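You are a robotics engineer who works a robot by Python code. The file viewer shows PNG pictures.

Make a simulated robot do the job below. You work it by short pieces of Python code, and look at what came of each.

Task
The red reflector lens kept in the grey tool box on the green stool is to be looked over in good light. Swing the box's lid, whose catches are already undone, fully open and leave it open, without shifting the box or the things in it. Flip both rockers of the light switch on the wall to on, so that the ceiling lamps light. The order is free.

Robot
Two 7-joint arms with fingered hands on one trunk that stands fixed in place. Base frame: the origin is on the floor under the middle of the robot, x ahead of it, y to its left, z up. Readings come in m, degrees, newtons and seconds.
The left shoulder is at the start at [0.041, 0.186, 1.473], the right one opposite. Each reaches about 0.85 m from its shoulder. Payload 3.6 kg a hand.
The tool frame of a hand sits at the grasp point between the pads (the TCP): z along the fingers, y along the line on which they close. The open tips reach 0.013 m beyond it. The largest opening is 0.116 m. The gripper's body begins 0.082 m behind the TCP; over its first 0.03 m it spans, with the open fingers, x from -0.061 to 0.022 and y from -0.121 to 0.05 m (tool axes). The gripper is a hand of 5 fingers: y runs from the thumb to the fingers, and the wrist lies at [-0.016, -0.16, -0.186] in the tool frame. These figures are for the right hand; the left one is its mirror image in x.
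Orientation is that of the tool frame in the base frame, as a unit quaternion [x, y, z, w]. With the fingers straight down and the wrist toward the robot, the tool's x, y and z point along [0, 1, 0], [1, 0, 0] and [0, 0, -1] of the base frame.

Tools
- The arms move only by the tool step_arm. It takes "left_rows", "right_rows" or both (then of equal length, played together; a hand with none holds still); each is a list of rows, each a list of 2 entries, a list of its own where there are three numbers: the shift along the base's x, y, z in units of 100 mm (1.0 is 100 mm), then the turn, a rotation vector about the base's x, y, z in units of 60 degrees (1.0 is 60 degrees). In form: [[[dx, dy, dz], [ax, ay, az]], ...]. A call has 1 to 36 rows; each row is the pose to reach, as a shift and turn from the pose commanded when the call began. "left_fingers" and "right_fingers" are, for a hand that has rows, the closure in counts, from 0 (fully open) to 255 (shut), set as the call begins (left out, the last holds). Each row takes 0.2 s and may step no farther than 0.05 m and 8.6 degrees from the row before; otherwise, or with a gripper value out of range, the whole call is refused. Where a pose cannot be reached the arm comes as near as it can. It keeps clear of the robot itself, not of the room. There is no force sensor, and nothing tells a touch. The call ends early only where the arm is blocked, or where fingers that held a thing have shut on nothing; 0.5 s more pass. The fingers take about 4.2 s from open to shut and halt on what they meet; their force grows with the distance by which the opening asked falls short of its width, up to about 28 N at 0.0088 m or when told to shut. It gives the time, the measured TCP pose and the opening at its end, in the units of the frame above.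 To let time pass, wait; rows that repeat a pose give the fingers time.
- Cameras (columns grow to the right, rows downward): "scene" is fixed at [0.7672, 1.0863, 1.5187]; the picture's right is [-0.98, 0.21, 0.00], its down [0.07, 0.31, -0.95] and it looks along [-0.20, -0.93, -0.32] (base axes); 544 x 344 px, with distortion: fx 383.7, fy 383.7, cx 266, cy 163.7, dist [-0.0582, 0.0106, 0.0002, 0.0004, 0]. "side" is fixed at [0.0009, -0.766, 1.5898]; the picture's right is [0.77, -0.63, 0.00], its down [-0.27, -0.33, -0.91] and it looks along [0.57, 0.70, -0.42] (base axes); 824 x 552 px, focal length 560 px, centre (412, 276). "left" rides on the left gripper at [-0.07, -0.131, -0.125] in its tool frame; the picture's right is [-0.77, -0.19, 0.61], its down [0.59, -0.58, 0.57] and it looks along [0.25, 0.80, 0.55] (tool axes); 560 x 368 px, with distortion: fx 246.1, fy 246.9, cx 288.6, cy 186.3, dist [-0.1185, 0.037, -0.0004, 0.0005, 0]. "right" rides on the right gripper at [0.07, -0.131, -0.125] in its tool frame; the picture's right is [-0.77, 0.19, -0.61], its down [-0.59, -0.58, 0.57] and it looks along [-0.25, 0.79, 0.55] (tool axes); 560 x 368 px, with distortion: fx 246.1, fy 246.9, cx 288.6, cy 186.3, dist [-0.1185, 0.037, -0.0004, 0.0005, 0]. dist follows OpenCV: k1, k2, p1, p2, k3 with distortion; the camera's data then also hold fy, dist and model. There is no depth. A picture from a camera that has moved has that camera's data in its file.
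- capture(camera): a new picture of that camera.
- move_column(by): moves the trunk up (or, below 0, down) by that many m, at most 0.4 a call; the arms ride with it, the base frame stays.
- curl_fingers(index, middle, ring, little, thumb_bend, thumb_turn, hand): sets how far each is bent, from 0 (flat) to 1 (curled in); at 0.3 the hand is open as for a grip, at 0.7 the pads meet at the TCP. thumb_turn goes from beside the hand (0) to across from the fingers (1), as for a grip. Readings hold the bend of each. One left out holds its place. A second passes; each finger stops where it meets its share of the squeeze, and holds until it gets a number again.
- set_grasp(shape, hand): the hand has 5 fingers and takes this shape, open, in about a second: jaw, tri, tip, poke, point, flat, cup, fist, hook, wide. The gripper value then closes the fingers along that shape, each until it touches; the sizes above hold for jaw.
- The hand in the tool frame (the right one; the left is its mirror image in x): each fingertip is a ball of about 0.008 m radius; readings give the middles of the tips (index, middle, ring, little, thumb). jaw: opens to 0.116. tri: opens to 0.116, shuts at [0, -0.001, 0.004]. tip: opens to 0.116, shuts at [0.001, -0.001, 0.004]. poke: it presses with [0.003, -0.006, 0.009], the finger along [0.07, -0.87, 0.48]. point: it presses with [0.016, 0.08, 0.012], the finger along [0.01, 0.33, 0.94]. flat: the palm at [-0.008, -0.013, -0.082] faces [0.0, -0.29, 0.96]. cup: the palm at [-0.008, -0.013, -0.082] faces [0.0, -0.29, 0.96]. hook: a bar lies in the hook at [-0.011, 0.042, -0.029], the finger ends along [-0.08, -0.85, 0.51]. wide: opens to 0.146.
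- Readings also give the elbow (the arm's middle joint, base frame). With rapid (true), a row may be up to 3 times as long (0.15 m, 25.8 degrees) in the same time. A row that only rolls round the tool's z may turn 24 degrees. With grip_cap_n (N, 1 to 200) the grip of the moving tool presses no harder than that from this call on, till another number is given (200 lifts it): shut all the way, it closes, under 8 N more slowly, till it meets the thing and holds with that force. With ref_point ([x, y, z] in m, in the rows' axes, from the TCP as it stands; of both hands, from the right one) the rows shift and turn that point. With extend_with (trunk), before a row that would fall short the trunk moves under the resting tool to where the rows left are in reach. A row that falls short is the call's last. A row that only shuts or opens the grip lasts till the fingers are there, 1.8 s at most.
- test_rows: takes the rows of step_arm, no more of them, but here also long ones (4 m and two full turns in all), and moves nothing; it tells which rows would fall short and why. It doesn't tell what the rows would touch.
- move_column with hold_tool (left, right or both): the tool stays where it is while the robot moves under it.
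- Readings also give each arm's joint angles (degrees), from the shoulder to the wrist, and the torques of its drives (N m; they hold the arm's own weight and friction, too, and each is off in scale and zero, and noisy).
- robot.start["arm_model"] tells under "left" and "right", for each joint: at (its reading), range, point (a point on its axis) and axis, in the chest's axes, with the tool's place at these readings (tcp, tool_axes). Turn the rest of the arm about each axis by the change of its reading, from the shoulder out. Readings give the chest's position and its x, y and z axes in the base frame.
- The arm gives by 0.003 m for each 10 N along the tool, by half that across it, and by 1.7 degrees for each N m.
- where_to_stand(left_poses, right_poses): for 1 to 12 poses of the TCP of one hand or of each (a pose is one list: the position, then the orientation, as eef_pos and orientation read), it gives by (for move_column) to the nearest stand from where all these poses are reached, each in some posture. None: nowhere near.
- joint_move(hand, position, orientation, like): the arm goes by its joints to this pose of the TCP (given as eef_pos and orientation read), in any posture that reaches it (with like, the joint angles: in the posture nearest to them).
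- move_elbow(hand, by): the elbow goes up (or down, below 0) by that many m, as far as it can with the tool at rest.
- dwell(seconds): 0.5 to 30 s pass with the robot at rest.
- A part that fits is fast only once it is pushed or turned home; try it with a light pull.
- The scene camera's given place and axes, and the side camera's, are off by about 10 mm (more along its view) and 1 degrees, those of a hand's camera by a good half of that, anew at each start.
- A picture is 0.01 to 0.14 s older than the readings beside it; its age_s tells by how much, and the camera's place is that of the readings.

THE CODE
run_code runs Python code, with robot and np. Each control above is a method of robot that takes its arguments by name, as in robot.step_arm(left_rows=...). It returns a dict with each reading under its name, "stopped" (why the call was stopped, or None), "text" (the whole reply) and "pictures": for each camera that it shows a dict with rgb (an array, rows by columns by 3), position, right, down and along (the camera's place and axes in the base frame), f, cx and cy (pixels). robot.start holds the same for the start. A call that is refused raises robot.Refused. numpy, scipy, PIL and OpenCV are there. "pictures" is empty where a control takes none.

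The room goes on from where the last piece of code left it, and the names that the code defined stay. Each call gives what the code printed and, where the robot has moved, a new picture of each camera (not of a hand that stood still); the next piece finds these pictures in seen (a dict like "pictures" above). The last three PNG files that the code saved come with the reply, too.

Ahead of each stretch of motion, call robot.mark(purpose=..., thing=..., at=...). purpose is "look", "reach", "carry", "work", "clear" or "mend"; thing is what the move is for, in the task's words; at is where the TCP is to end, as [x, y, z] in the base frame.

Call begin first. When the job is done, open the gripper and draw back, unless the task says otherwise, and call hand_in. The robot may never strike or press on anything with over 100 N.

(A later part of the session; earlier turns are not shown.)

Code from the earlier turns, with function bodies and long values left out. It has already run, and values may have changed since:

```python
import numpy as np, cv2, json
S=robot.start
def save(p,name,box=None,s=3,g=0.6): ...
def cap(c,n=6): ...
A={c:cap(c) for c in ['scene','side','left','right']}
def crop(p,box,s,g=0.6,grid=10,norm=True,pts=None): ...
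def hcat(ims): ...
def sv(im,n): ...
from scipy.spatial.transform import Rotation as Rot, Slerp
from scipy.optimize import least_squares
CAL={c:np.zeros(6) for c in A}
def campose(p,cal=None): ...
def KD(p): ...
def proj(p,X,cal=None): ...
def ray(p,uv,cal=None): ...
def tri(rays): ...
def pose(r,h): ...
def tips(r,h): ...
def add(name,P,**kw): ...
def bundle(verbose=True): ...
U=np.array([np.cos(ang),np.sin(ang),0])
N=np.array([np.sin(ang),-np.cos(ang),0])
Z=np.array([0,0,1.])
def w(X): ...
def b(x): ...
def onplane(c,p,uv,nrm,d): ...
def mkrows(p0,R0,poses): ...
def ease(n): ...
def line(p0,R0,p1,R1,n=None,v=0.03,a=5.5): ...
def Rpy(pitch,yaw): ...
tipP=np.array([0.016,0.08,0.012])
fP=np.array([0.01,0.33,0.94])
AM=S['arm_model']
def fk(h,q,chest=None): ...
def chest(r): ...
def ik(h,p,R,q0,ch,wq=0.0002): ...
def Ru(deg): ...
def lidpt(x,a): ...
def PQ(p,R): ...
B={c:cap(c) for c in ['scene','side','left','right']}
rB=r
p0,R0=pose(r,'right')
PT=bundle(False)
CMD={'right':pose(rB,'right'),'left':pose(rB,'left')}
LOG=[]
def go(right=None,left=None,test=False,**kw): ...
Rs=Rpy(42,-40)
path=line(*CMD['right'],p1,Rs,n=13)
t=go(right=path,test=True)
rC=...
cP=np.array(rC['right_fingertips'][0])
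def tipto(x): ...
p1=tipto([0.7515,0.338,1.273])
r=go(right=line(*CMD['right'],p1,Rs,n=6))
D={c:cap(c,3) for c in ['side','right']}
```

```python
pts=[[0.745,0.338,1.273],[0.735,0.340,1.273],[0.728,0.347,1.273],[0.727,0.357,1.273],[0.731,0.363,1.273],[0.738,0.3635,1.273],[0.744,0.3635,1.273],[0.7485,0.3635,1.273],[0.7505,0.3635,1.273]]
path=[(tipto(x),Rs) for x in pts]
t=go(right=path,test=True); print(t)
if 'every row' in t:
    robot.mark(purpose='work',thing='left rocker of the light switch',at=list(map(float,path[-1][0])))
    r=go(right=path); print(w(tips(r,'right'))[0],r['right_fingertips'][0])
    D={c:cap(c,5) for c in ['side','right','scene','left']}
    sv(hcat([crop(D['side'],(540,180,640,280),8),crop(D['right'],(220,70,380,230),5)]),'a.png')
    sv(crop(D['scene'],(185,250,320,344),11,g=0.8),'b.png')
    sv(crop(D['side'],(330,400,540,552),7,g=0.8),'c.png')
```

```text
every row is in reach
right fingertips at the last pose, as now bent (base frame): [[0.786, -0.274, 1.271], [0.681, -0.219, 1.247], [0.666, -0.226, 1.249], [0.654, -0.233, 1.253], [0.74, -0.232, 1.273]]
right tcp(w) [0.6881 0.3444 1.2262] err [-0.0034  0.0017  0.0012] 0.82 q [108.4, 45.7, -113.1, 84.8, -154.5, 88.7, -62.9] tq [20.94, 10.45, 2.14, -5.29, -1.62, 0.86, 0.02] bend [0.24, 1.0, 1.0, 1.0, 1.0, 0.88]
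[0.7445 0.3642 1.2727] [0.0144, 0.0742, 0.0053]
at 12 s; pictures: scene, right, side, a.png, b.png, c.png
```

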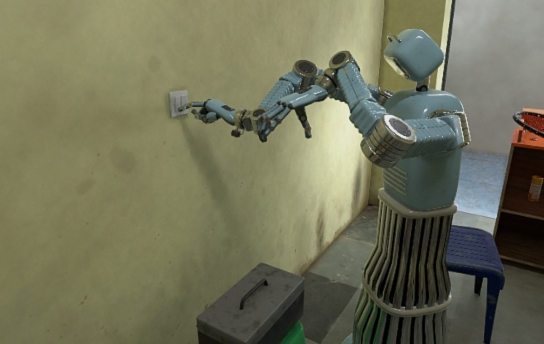

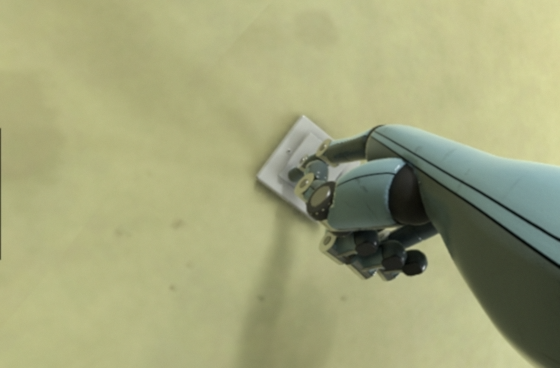

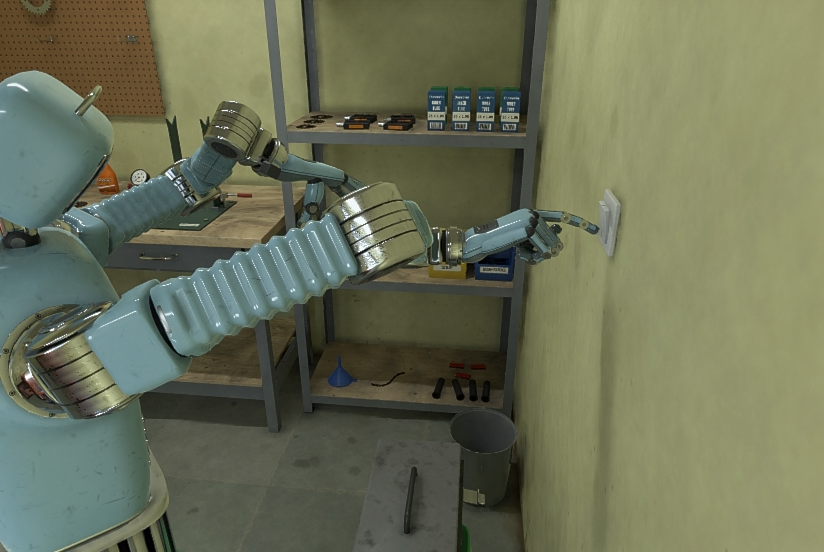

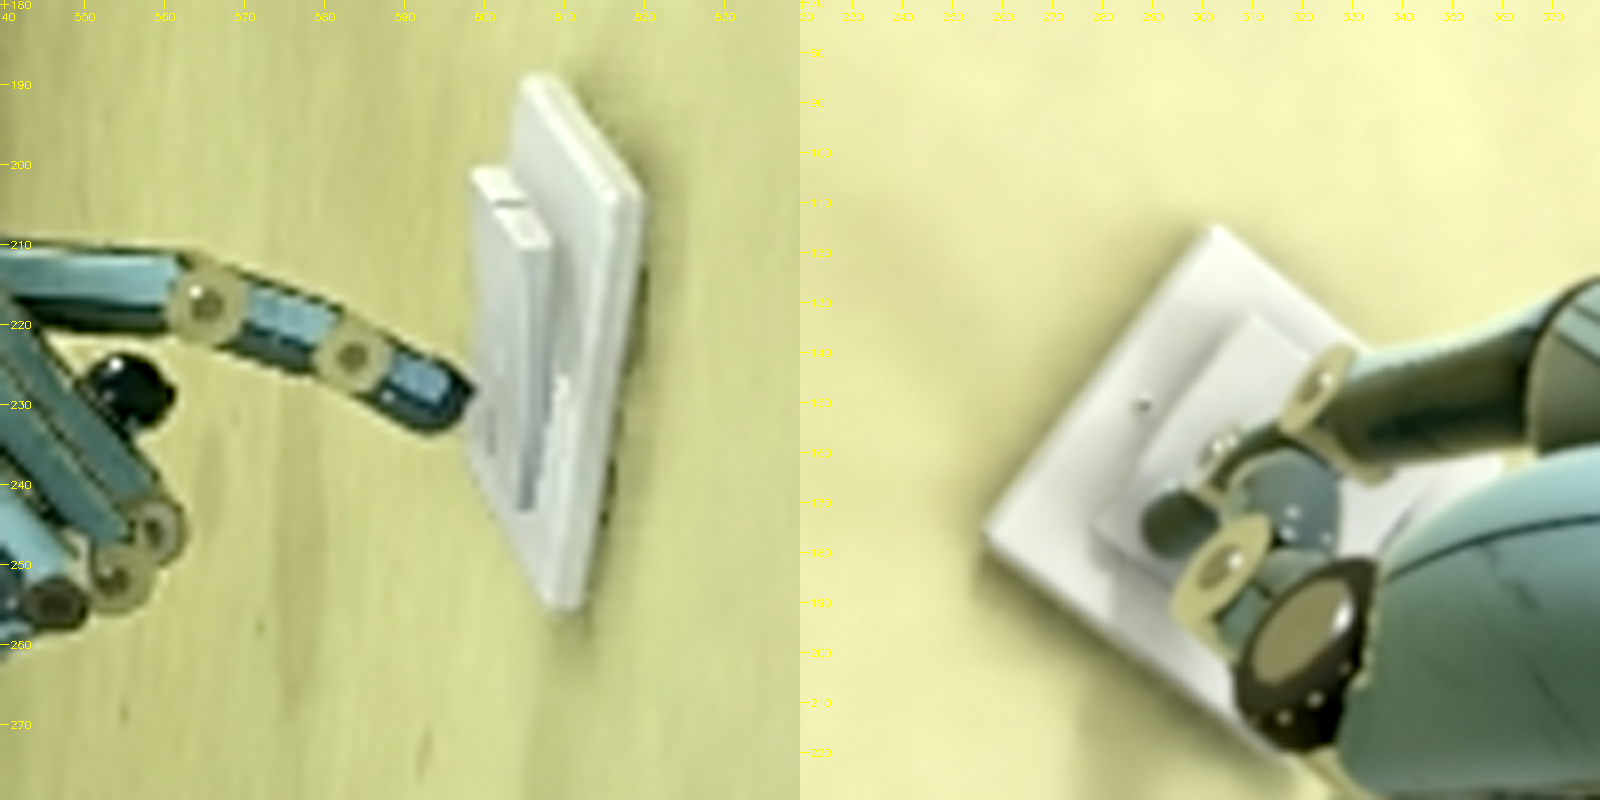

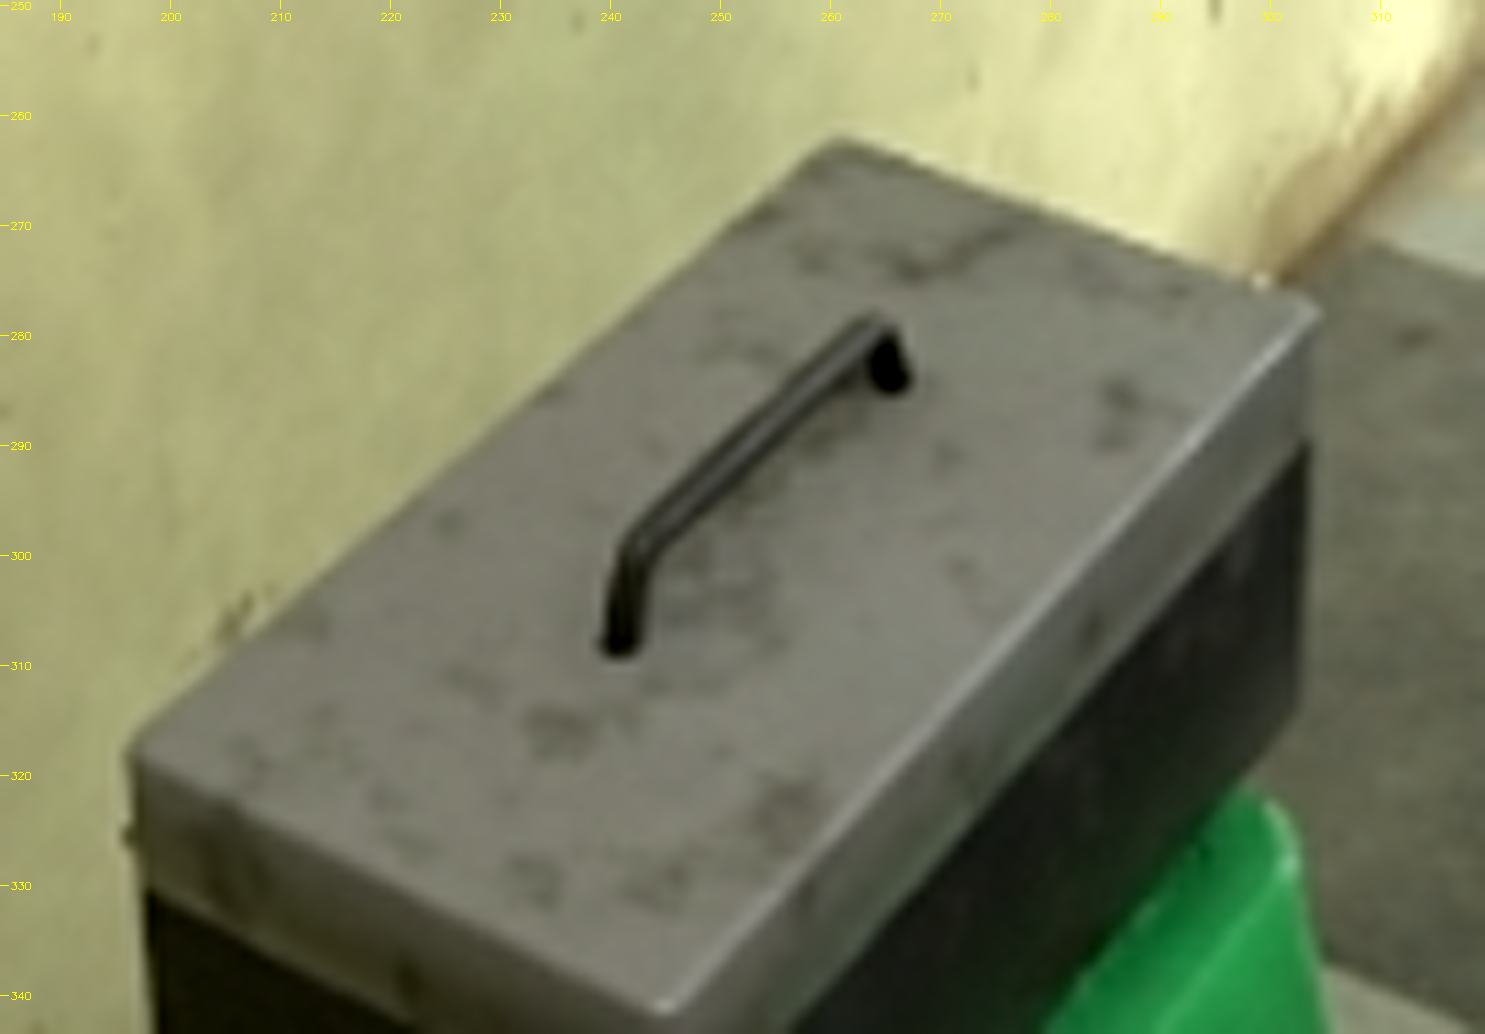

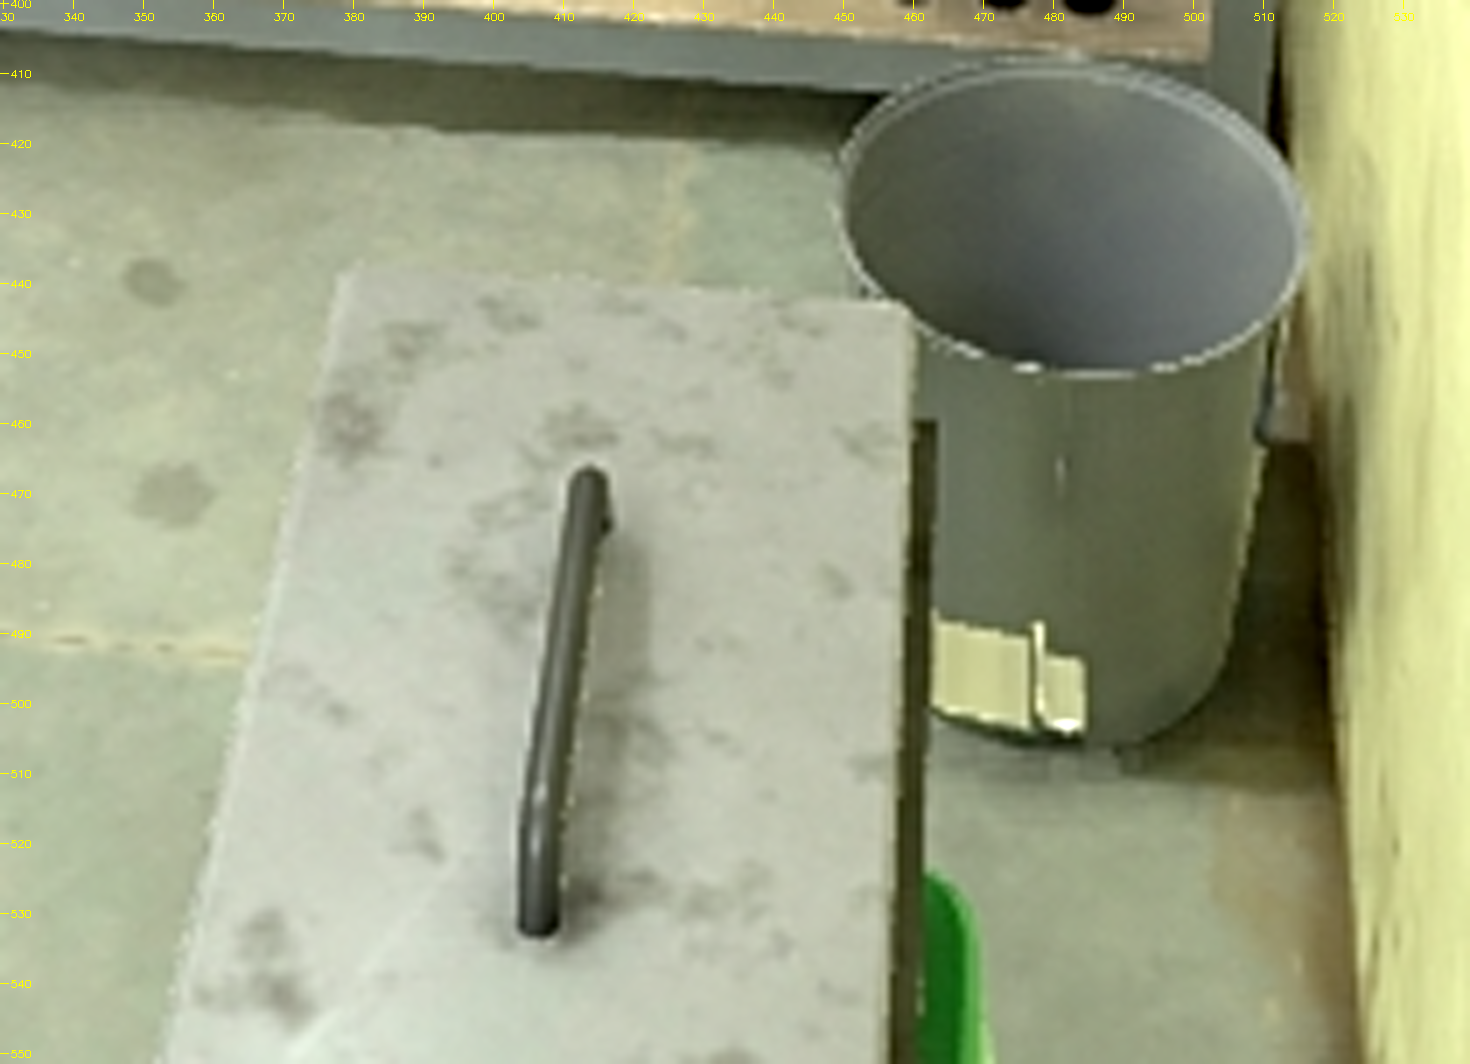

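```python
rD=r
def ikm(h,p,R,q0,ch,wm=0.02):
    lo,hi=np.array(AM[h]['range']).T; mid=(lo+hi)/2; half=(hi-lo)/2
    def f(q):
        a,B_,_=fk(h,q,ch); return np.r_[(a-p)*10,Rot.from_matrix(B_@R.T).as_rotvec()*2,(q-q0)*0.0001,wm*((q-mid)/half)**4]
    o=least_squares(f,np.clip(q0,lo+.1,hi-.1),bounds=(lo,hi),max_nfev=60); return o.x,np.linalg.norm(o.fun[:6])
HINGE=np.array([0.334,0.369,0.560])
for cz,cx,pit in [(1.05,0.04,7),(0.95,0.06,10),(0.85,0.1,15)]:
  ch=(np.array([cx,0,cz]),Rot.from_euler('y',pit,degrees=True).as_matrix())
  for k,a0 in [(1,0),(0.7,-10)]:
    print('chest',cz,'k',k)
    q=np.array(rD['left_joint angles'])
    seq=[(b([0.44,0.369,cz-0.05]),Rpy(a0,-45)),(b([0.44,0.369,0.8]),Rpy(a0,-45))]+[(lidpt([0.44,0.369,0.638],a),Ru(a*k)@Rpy(a0,-45)) for a in (0,20,40,60,80,100,115)]
    for p,R in seq:
        q,e=ikm('left',p,R,q,ch); pts=fk('left',q,ch)[2]; print(q.round(0),round(e,3),pts[3].round(2),pts[5].round(2))
```

```text
chest 1.05 k 1
[ 86.  47. -46. 102.  72. -71.  27.] 0.0 [0.37 0.32 1.07] [0.47 0.07 1.19]
[ 66.  43. -56. 104.  51. -54.  30.] 0.0 [0.34 0.33 0.96] [0.47 0.07 0.99]
[ 52.  34. -62.  89.  38. -38.  24.] 0.0 [0.31 0.31 0.87] [0.47 0.07 0.82]
[ 32.  38. -48. 100.  23. -21.  22.] 0.0 [0.22 0.35 0.82] [0.41 0.14 0.79]
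[ 17.  38. -41.  99.  18.   7.  16.] 0.0 [0.14 0.36 0.8 ] [0.36 0.18 0.73]
[ 11.  34. -40.  85.  16.  42.  14.] 0.0 [0.11 0.35 0.78] [0.33 0.22 0.65]
[ 14.  23. -38.  56.  12.  80.  17.] 0.0 [0.12 0.29 0.76] [0.32 0.23 0.55]
[ 23.   8. -22.  17.   1. 115.  23.] 0.292 [0.18 0.21 0.76] [0.3  0.22 0.5 ]
[ 17.   7. -17.  24.   0. 115.  25.] 0.82 [0.15 0.21 0.75] [0.28 0.21 0.49]
chest 1.05 k 0.7
[ 95.  44. -52.  92.  81. -76.  24.] 0.0 [0.38 0.29 1.1 ] [0.49 0.05 1.21]
[ 76.  42. -64.  98.  62. -59.  28.] 0.0 [0.36 0.31 1.  ] [0.49 0.05 1.01]
[ 62.  33. -69.  84.  49. -44.  24.] 0.0 [0.34 0.29 0.91] [0.49 0.05 0.85]
[ 48.  42. -59. 101.  33. -38.  29.] 0.0 [0.28 0.35 0.88] [0.44 0.11 0.84]
[ 30.  46. -49. 110.  21. -24.  28.] 0.0 [0.21 0.39 0.85] [0.38 0.16 0.82]
[ 13.  47. -40. 110.  15.  -3.  23.] 0.0 [0.12 0.4  0.82] [0.33 0.21 0.76]
[  4.  44. -37. 100.  14.  24.  19.] 0.0 [0.07 0.4  0.81] [0.29 0.25 0.69]
[  3.  37. -38.  80.  12.  54.  17.] 0.0 [0.07 0.37 0.79] [0.27 0.27 0.61]
[  8.  27. -38.  55.   9.  79.  18.] 0.0 [0.09 0.32 0.76] [0.27 0.28 0.53]
chest 0.95 k 1
[ 89.  49. -46. 107.  72. -72.  31.] 0.0 [0.38 0.32 0.97] [0.47 0.07 1.09]
[ 80.  50. -54. 111.  61. -61.  35.] 0.0 [0.37 0.34 0.93] [0.47 0.07 0.99]
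[ 64.  44. -62. 105.  42. -49.  35.] 0.0 [0.35 0.34 0.83] [0.47 0.07 0.82]
[ 41.  48. -48. 118.  22. -35.  36.] 0.0 [0.26 0.39 0.77] [0.41 0.14 0.79]
[ 18.  44. -34. 120.  11. -10.  29.] 0.0 [0.16 0.39 0.72] [0.36 0.18 0.73]
[  5.  38. -29. 111.   9.  24.  22.] 0.0 [0.09 0.37 0.69] [0.33 0.22 0.65]
[  4.  31. -29.  91.   8.  59.  19.] 0.0 [0.08 0.34 0.67] [0.32 0.23 0.55]
[ 11.  18. -25.  62.   6.  95.  22.] 0.0 [0.12 0.27 0.65] [0.33 0.21 0.46]
[ 17.   7. -14.  40.   0. 115.  28.] 0.209 [0.15 0.22 0.64] [0.33 0.19 0.42]
chest 0.95 k 0.7
[ 97.  47. -52.  97.  81. -77.  28.] 0.0 [0.39 0.3  1.01] [0.49 0.05 1.11]
[ 91.  48. -63. 103.  73. -65.  32.] 0.0 [0.39 0.32 0.97] [0.49 0.05 1.01]
[ 75.  43. -70. 100.  54. -53.  34.] 0.0 [0.38 0.31 0.88] [0.49 0.05 0.85]
[ 62.  52. -61. 116.  39. -47.  41.] 0.0 [0.33 0.37 0.85] [0.44 0.11 0.84]
[ 41.  57. -47. 127.  24. -37.  40.] 0.0 [0.25 0.42 0.8 ] [0.38 0.16 0.82]
[ 16.  55. -33. 130.  14. -18.  34.] 0.0 [0.15 0.44 0.76] [0.33 0.21 0.76]
[ -0.  50. -26. 123.   9.   9.  28.] 0.0 [0.07 0.42 0.74] [0.29 0.25 0.69]
[ -6.  44. -26. 108.   8.  38.  22.] 0.0 [0.03 0.4  0.72] [0.27 0.27 0.61]
[ -4.  37. -29.  91.   8.  59.  20.] 0.0 [0.04 0.37 0.69] [0.27 0.28 0.53]
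chest 0.85 k 1
[ 94.  54. -46. 116.  72. -73.  39.] 0.0 [0.42 0.34 0.88] [0.47 0.07 0.99]
[ 99.  57. -53. 116.  75. -67.  41.] 0.0 [0.41 0.34 0.9 ] [0.47 0.07 0.99]
[ 80.  54. -62. 121.  50. -58.  46.] 0.0 [0.4  0.35 0.81] [0.47 0.07 0.82]
[ 52.  55. -40. 135.  30. -51.  42.] 0.0 [0.33 0.4  0.71] [0.41 0.14 0.79]
[ 22.  48. -23. 140.  21. -29.  28.] 0.0 [0.2  0.41 0.63] [0.36 0.18 0.73]
[  4.  43. -19. 134.  14.   6.  22.] 0.0 [0.11 0.4  0.61] [0.33 0.22 0.65]
[ -2.  37. -21. 119.  11.  42.  19.] 0.0 [0.07 0.37 0.59] [0.32 0.23 0.55]
[  2.  27. -23.  98.   8.  75.  19.] 0.0 [0.08 0.32 0.56] [0.33 0.21 0.46]
[  8.  16. -20.  78.   5.  98.  24.] 0.0 [0.11 0.27 0.54] [0.36 0.19 0.4 ]
chest 0.85 k 0.7
[103.  51. -53. 107.  82. -78.  35.] 0.0 [0.43 0.31 0.91] [0.49 0.05 1.01]
[109.  55. -61. 107.  86. -71.  36.] 0.0 [0.42 0.32 0.94] [0.49 0.05 1.01]
[ 93.  52. -70. 114.  64. -60.  43.] 0.0 [0.42 0.33 0.85] [0.49 0.05 0.85]
[ 79.  62. -59. 130.  49. -56.  50.] 0.0 [0.38 0.39 0.82] [0.44 0.11 0.84]
[ 46.  58. -29. 142.  39. -57.  37.] 0.001 [0.3  0.42 0.71] [0.38 0.16 0.82]
[ 15.  28.  -0. 144.  54. -55.  -8.] 0.127 [0.16 0.34 0.57] [0.35 0.22 0.76]
[ -6.  31.   1. 144.  76. -29. -38.] 0.004 [0.05 0.35 0.59] [0.29 0.25 0.69]
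[-15.   8.  10. 132. 115. -49. -87.] 0.0 [-0.01  0.24  0.56] [0.27 0.27 0.61]
[ -15.    1.   13.  118.  130.  -63. -105.] 0.0 [-0.01  0.2   0.56] [0.27 0.28 0.53]
at 12 s; pictures: none, as the robot has not moved
```

```python
def handcam(h,p,R):
    p0,R0=pose(S,h); c=S['pictures'][h]; d=dict(c)
    d['position']=p+R@R0.T@(c['position']-p0)
    for k in('right','down','along'): d[k]=R@R0.T@c[k]
    return d
key=np.array([lidpt(x,a) for a in (0,110) for x in ([0.545,0.168,0.615],[0.335,0.168,0.615],[0.44,0.369,0.64],[0.545,0.568,0.615])])
for pos,pit,yaw in [((0.45,-0.32,1.13),5,20),((0.42,-0.33,1.10),5,30),((0.40,-0.35,1.08),10,35),((0.40,-0.33,1.08),10,25)]:
    p1=np.array(pos);R1=Rpy(pit,yaw); q=np.array(rD['right_joint angles'])
    path=line(*CMD['right'],p1,R1)
    for p,R in path: q,e=ik('right',p,R,q,chest(rD))
    pts=fk('right',q,chest(rD))[2]
    print(pos,w(p1),q.round(0),round(e,3),w(pts[3]),w(pts[5])); print(proj(handcam('right',p1-0.28*Z,R1),key).round(0).tolist())
    print(go(right=path,test=True).split('\n')[0]); print([w(p+R@cP).round(3).tolist() for p,R in path[:6]])
```

```text
(0.45, -0.32, 1.13) [0.5443 0.0929 1.13  ] [ 120.  122. -121.  128.  -90.   30. -171.] 0.0 [ 0.3587 -0.3319  1.3326] [ 0.485  -0.0733  1.3017]
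[[181.0, 272.0], [-16.0, 246.0], [138.0, 149.0], [195.0, 124.0], [-3138.0, -358.0], [-119.0, 278.0], [-48.0, 86.0], [32.0, -26.0]]
every row is in reach
[[0.748, 0.361, 1.271], [0.741, 0.353, 1.264], [0.73, 0.34, 1.254], [0.716, 0.324, 1.242], [0.698, 0.306, 1.227], [0.678, 0.285, 1.211]]
(0.42, -0.33, 1.1) [0.5302 0.0646 1.1   ] [  60.  124.  -75.  133.  -90.   10. -172.] 0.292 [ 0.34   -0.3242  1.3888] [ 0.4628 -0.0929  1.2656]
[[209.0, 252.0], [58.0, 195.0], [184.0, 139.0], [234.0, 128.0], [-231.0, -18.0], [3.0, 211.0], [62.0, 77.0], [127.0, 0.0]]
right hand would fall short: row 7, 13, 14, 15 (row 7: joint 5 at its end (1 is at the shoulder); short by 0.033 m and 7.0 degrees; another posture of the arm reaches the last pose; with extend_with the robot looks for a place from which the rows are in reach)
[[0.748, 0.361, 1.271], [0.743, 0.354, 1.265], [0.733, 0.344, 1.256], [0.72, 0.33, 1.243], [0.705, 0.314, 1.229], [0.686, 0.295, 1.213]]
(0.4, -0.35, 1.08) [0.5303 0.0363 1.08  ] [ -66.   91.   52.  130. -103.   15. -172.] 0.495 [ 0.3264 -0.3701  1.3139] [ 0.4516 -0.1237  1.2279]
[[217.0, 246.0], [79.0, 177.0], [197.0, 143.0], [242.0, 141.0], [-55.0, 2.0], [27.0, 193.0], [91.0, 81.0], [154.0, 22.0]]
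right hand would fall short: row 6, 7, 8, 9, 10, 11, 12, 13, 14, 15 (row 6: joint 3, 5 at its end (1 is at the shoulder); short by 0.024 m and 5.0 degrees; another posture of the arm reaches the last pose; with extend_with the robot looks for a place from which the rows are in reach)
[[0.748, 0.361, 1.271], [0.742, 0.353, 1.264], [0.732, 0.341, 1.254], [0.719, 0.326, 1.241], [0.703, 0.307, 1.225], [0.684, 0.286, 1.208]]
(0.4, -0.33, 1.08) [0.5161 0.0504 1.08  ] [  59.  127.  -85.  132. -161.   -8. -106.] 0.0 [ 0.3256 -0.3322  1.3922] [ 0.4667 -0.1338  1.2358]
[[212.0, 249.0], [50.0, 198.0], [174.0, 138.0], [219.0, 128.0], [-363.0, -81.0], [-21.0, 221.0], [37.0, 74.0], [104.0, -5.0]]
right hand would fall short: row 6, 7, 8, 9, 10, 11, 12, 13 (row 6: joint 3, 5 at its end (1 is at the shoulder); short by 0.02 m and 4.0 degrees; another posture of the arm reaches the last pose; with extend_with the robot looks for a place from which the rows are in reach)
[[0.748, 0.36, 1.27], [0.741, 0.352, 1.263], [0.729, 0.339, 1.252], [0.714, 0.321, 1.237], [0.695, 0.301, 1.22], [0.673, 0.279, 1.2]]
at 12 s; pictures: scene, side
```

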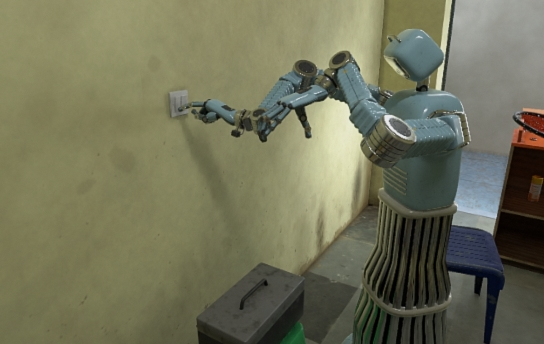

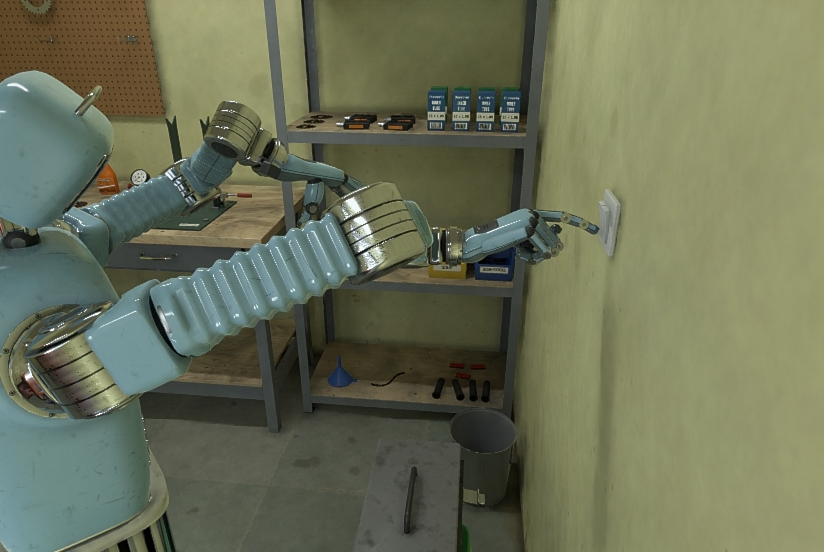

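```python
def bez(p0,R0,pc,p1,R1,n,rot=lambda s:s):
    rv=Rot.from_matrix(R1@R0.T).as_rotvec()
    return [((1-s)**2*p0+2*s*(1-s)*pc+s*s*p1,Rot.from_rotvec(rv*rot(s)).as_matrix()@R0) for s in ease(n)]
hax=np.array([0,0.745,0.667])
for pos,pit,yaw,roll in [((0.47,-0.30,1.13),0,20,0),((0.47,-0.30,1.13),0,20,30),((0.45,-0.30,1.10),0,25,40),((0.42,-0.32,1.05),-10,25,45),((0.42,-0.32,1.03),-15,25,70),((0.45,-0.27,1.12),0,30,50)]:
    p1=np.array(pos);R1=Rpy(pit,yaw)@Rot.from_rotvec(hax*np.radians(roll)).as_matrix(); q=np.array(rD['right_joint angles'])
    path=bez(*CMD['right'],CMD['right'][0]-0.13*N-0.06*U,p1,R1,16)
    for p,R in path: q,e=ikm('right',p,R,q,chest(rD))
    pts=fk('right',q,chest(rD))[2]
    print(pos,pit,yaw,roll,w(p1),q.round(0),round(e,3),w(pts[3]),w(pts[5]),'side px',proj(A['side'],[pts[5]-.28*Z,p1-.28*Z]).round(0).tolist()); print(proj(handcam('right',p1-0.28*Z,R1),key).round(0).tolist())
    print(go(right=path,test=True).split('\n')[0],np.degrees(Rot.from_matrix(R1@Rs.T).magnitude()))
```

```text
(0.47, -0.3, 1.13) 0 20 0 [0.5443 0.1212 1.13  ] [  51.  113.  -50.  124.  -85.   31. -163.] 0.001 [ 0.3854 -0.2951  1.3683] [ 0.4915 -0.0308  1.3163] side px [[412.0, 503.0], [454.0, 516.0]]
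[[187.0, 278.0], [-9.0, 257.0], [144.0, 149.0], [204.0, 117.0], [-4084.0, -247.0], [-94.0, 282.0], [-45.0, 88.0], [27.0, -41.0]]
every row is in reach 72.09987950060018
(0.47, -0.3, 1.13) 0 20 30 [0.5443 0.1212 1.13  ] [  49.  115.  -51.  123.  -81.   27. -139.] 0.0 [ 0.3794 -0.2986  1.3732] [ 0.5007 -0.0442  1.3071] side px [[419.0, 518.0], [454.0, 516.0]]
[[233.0, 297.0], [66.0, 371.0], [133.0, 209.0], [169.0, 145.0], [-2849.0, 1636.0], [26.0, 413.0], [-64.0, 255.0], [-111.0, 94.0]]
every row is in reach 68.4183753860899
(0.45, -0.3, 1.1) 0 25 40 [0.5301 0.107  1.1   ] [  60.  116.  -71.  124.  -72.   21. -146.] 0.0 [ 0.3737 -0.3063  1.3698] [ 0.5026 -0.066   1.273 ] side px [[419.0, 553.0], [445.0, 536.0]]
[[256.0, 277.0], [106.0, 353.0], [150.0, 201.0], [180.0, 139.0], [-939.0, 796.0], [83.0, 388.0], [-9.0, 254.0], [-60.0, 118.0]]
every row is in reach 72.72885756388376
(0.42, -0.32, 1.05) -10 25 45 [0.5231 0.0716 1.05  ] [  52.  115.  -68.  123.  -74.   26. -142.] 0.0 [ 0.3779 -0.3031  1.3679] [ 0.507  -0.0732  1.2484] side px [[421.0, 572.0], [438.0, 576.0]]
[[250.0, 219.0], [103.0, 299.0], [132.0, 147.0], [161.0, 82.0], [-978.0, 669.0], [90.0, 330.0], [-36.0, 210.0], [-226.0, 30.0]]
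every row is in reach 75.63869018133681
(0.42, -0.32, 1.03) -15 25 70 [0.5231 0.0716 1.03  ] [  43.  113.  -61.  122.  -78.   29. -114.] 0.0 [ 0.3871 -0.2974  1.3602] [ 0.5101 -0.0692  1.2315] side px [[424.0, 579.0], [438.0, 584.0]]
[[247.0, 207.0], [147.0, 340.0], [101.0, 187.0], [96.0, 103.0], [-633.0, 1044.0], [152.0, 364.0], [-30.0, 321.0], [-625.0, 248.0]]
every row is in reach 82.22208757913681
(0.45, -0.27, 1.12) 0 30 50 [0.5089 0.1282 1.12  ] [  58.  115.  -65.  125.  -67.   25. -141.] 0.0 [ 0.3784 -0.302   1.3693] [ 0.4974 -0.0509  1.2886] side px [[416.0, 533.0], [433.0, 516.0]]
[[290.0, 282.0], [164.0, 364.0], [181.0, 218.0], [200.0, 152.0], [-167.0, 534.0], [148.0, 393.0], [56.0, 281.0], [4.0, 166.0]]
every row is in reach 77.6020988884328
at 12 s; pictures: scene, side
```

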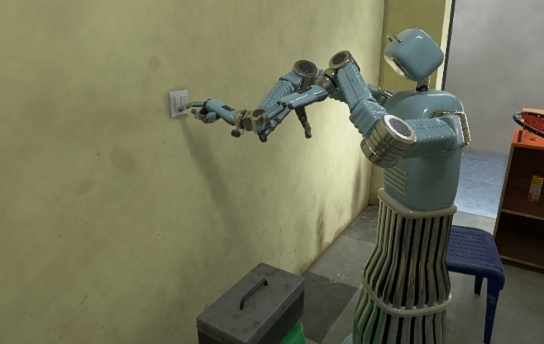

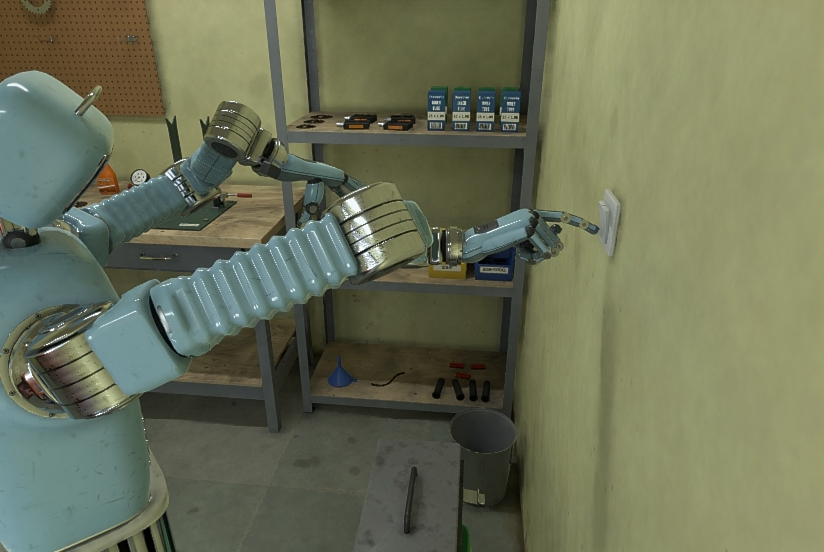

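```python
p1=np.array((0.44,-0.31,1.085));R1=Rpy(-3,32)@Rot.from_rotvec(hax*np.radians(40)).as_matrix()
path=bez(*CMD['right'],CMD['right'][0]-0.13*N-0.06*U,p1,R1,16)
t=go(right=path,test=True); print(t)
if 'every row' in t:
    robot.mark(purpose='clear',thing='light switch',at=list(map(float,p1)))
    r=go(right=path); print(r['text'])
    E={c:cap(c,4) for c in ['side','right','scene','left']}; rE=r
    sv(hcat([crop(E['scene'],(155,80,205,130),16),crop(E['side'],(570,183,650,263),10)]),'a.png')
    sv(crop(E['scene'],(180,150,500,344),5),'b.png')
    for uv in [(378,195),(376,235),(364,255),(360,285),(352,330)]: print(onplane('scene',E['scene'],uv,np.array([0,1.,0]),-0.03))
```

```text
every row is in reach
right fingertips at the last pose, as now bent (base frame): [[0.512, -0.286, 1.075], [0.424, -0.345, 1.132], [0.421, -0.362, 1.131], [0.422, -0.376, 1.131], [0.476, -0.307, 1.121]]
right tcp(w) [0.5295 0.0917 1.0848] err [-0.0007 -0.0011 -0.0002] 0.21 q [106.5, 114.9, -117.5, 119.2, -63.5, 29.0, -165.4] tq [8.38, -1.79, 4.94, -1.0, 0.21, -1.21, -0.05] bend [0.23, 1.0, 1.0, 1.0, 1.0, 0.88]
t: 15.3
left_eef_pos: [0.496, 0.0679, 1.248]
left_orientation: [0.707, 0.707, 0.001, -0.001]
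left_finger_gap: 0.1162
left_shape: jaw
left_bend: [0.3, 0.3, 0.3, 0.3, 0.3, 0.98]
left_fingertips: [[-0.009, 0.066, 0.0045], [0.0099, 0.0664, 0.0055], [0.028, 0.0656, -0.0007], [0.044, 0.0662, -0.0195], [0.0003, -0.0671, 0.0036]]
left_joint angles: [84.0, 50.0, -36.5, 122.4, 58.9, -111.6, 72.2]
left_joint torques: [13.43, 4.89, 8.26, -0.07, -1.35, 0.48, -0.18]
left_elbow: [0.3301, 0.336, 1.2951]
right_eef_pos: [0.4387, -0.3103, 1.0848]
right_orientation: [0.66, 0.708, 0.1, -0.228]
right_finger_gap: 0.0
right_shape: point
right_bend: [0.23, 1.0, 1.0, 1.0, 1.0, 0.88]
right_fingertips: [[0.0162, 0.0776, 0.0033], [-0.0101, -0.0266, -0.053], [-0.0252, -0.0305, -0.0607], [-0.038, -0.0317, -0.0659], [0.0184, 0.0295, -0.0364]]
right_joint angles: [106.5, 114.9, -117.5, 119.2, -63.5, 29.0, -165.4]
right_joint torques: [8.38, -1.79, 4.94, -1.0, 0.21, -1.21, -0.05]
right_elbow: [0.0497, -0.4876, 1.3525]
right joints allow a turn about the tool's z of: [0.0, 0.0]
trunk travel left (down, up): [-0.445, 0.317]
chest position: [0.0173, 0.0, 1.2509]
chest axes: [[0.9986, 0.0, -0.0537], [0.0, 1.0, 0.0002], [0.0537, -0.0002, 0.9986]]
[ 0.1253 -0.03    0.9807]
[ 0.1171 -0.03    0.8198]
[ 0.158  -0.03    0.7407]
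[ 0.1626 -0.03    0.6078]
[ 0.1784 -0.03    0.3924]
at 15 s; pictures: scene, right, side, a.png, b.png
```

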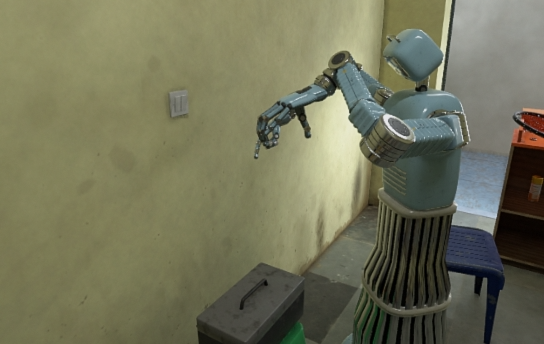

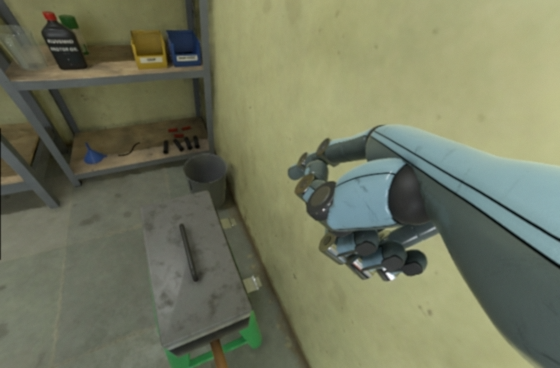

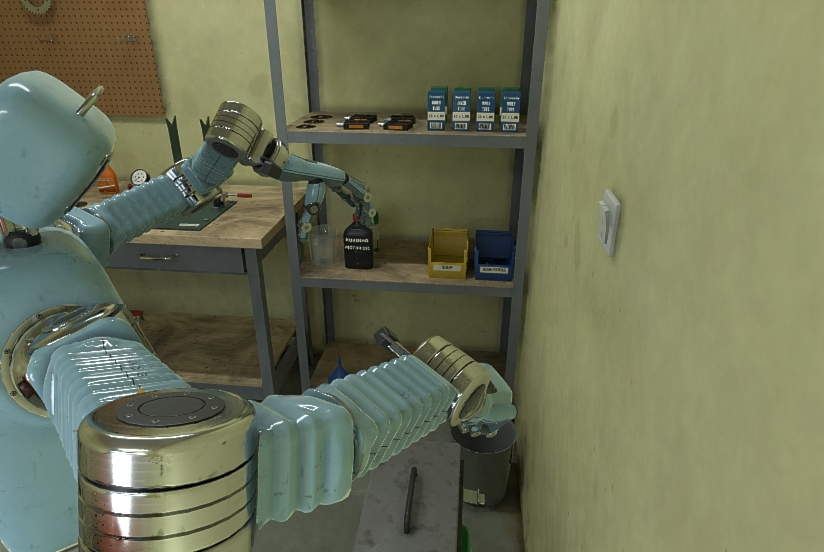

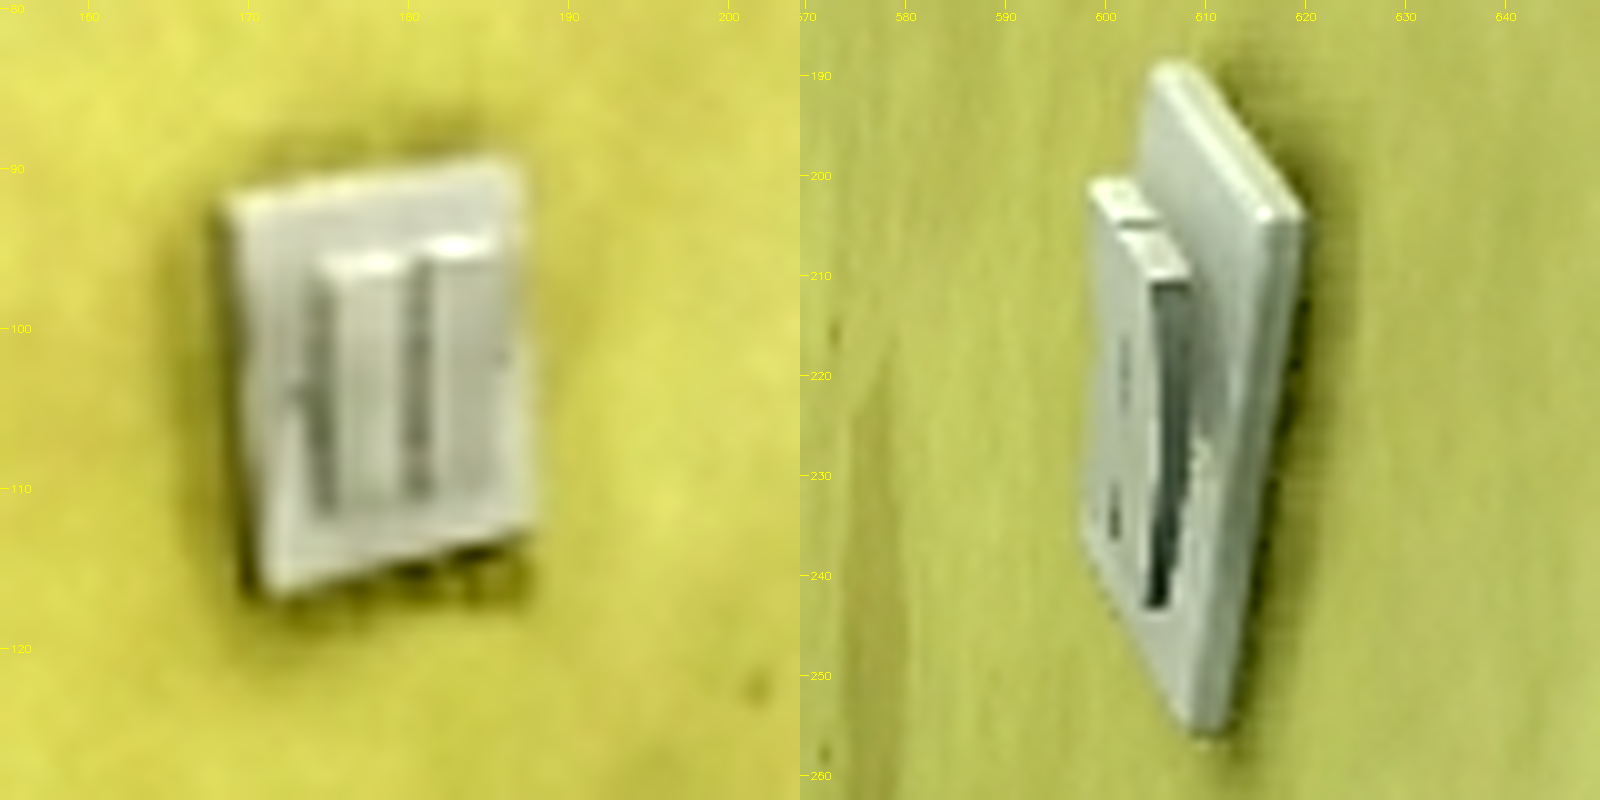

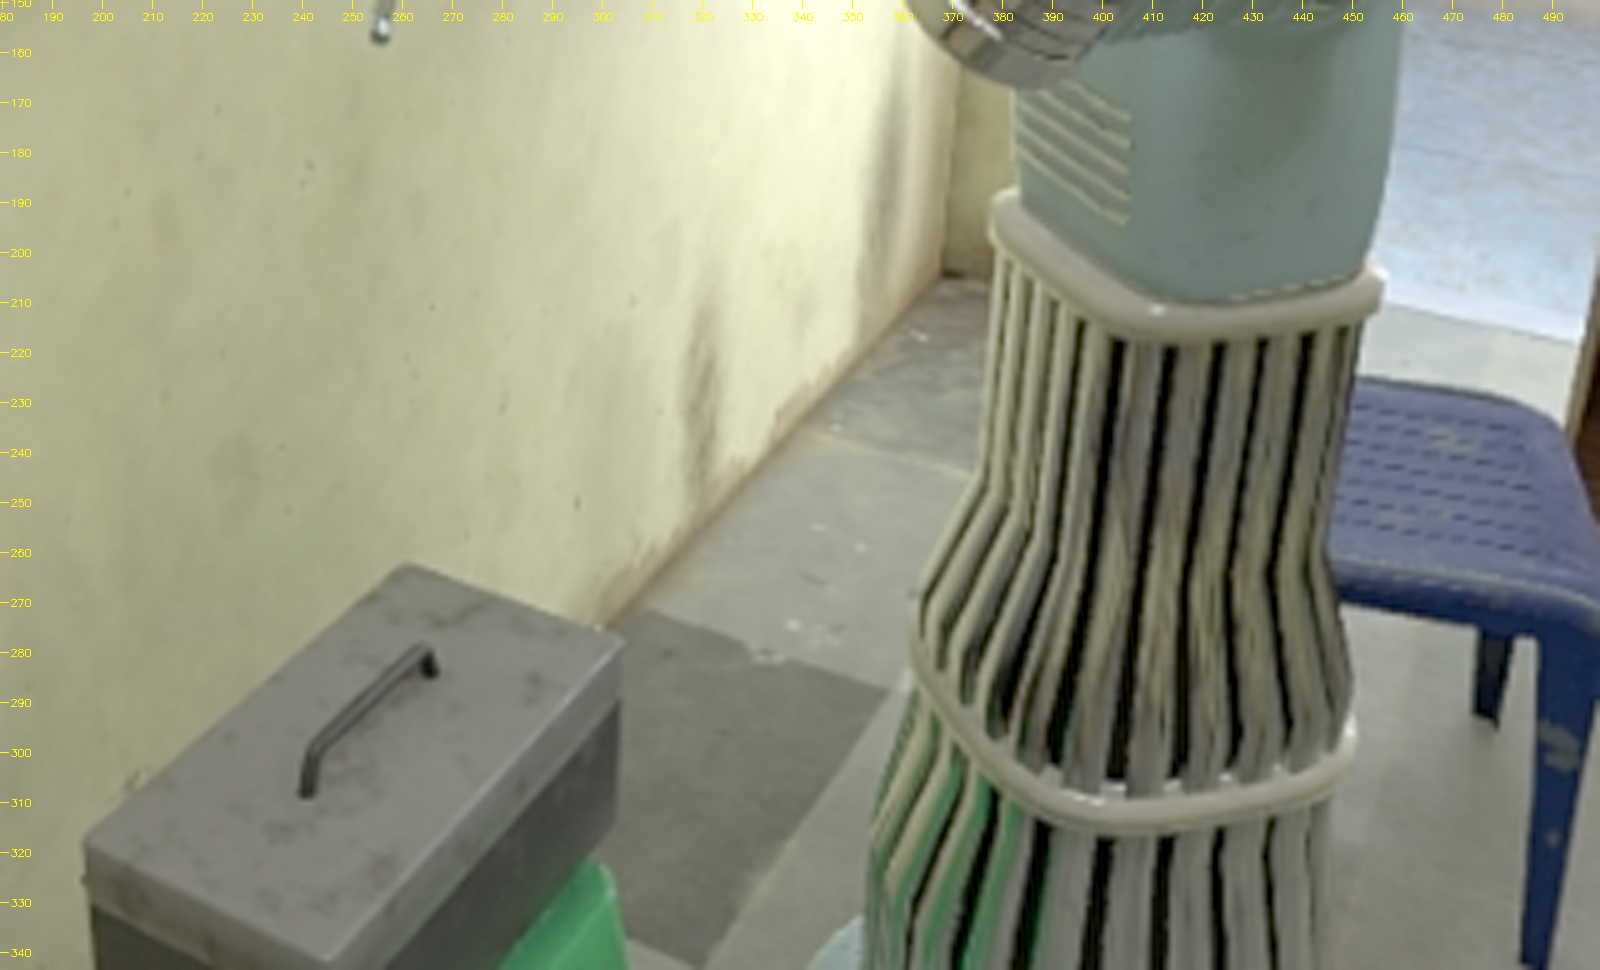

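```python
lidkeys=list(PT)[10:]
sv(crop(E['right'],(120,180,290,368),6,g=0.8,pts=proj(E['right'],np.vstack([PT[k] for k in lidkeys]),CAL['right'])),'a.png')
for z in (0.02,0.2,0.45): print([w(onplane('right',E['right'],uv,Z,z)) for uv in [(215,341),(223,367)]])
print(robot.where_to_stand(left_poses=[PQ(lidpt([0.44,0.36,0.638],a),Ru(a)@Rpy(-15,-45)) for a in (0,30,60,90,100,110)])['text'])
```

```text
[array([0.4356, 0.2432, 0.02  ]), array([0.4369, 0.1367, 0.02  ])]
[array([0.4385, 0.21  , 0.2   ]), array([0.4397, 0.1192, 0.2   ])]
[array([0.4426, 0.164 , 0.45  ]), array([0.4435, 0.095 , 0.45  ])]
by: -0.3
at 15 s; pictures: scene, side, a.png
```

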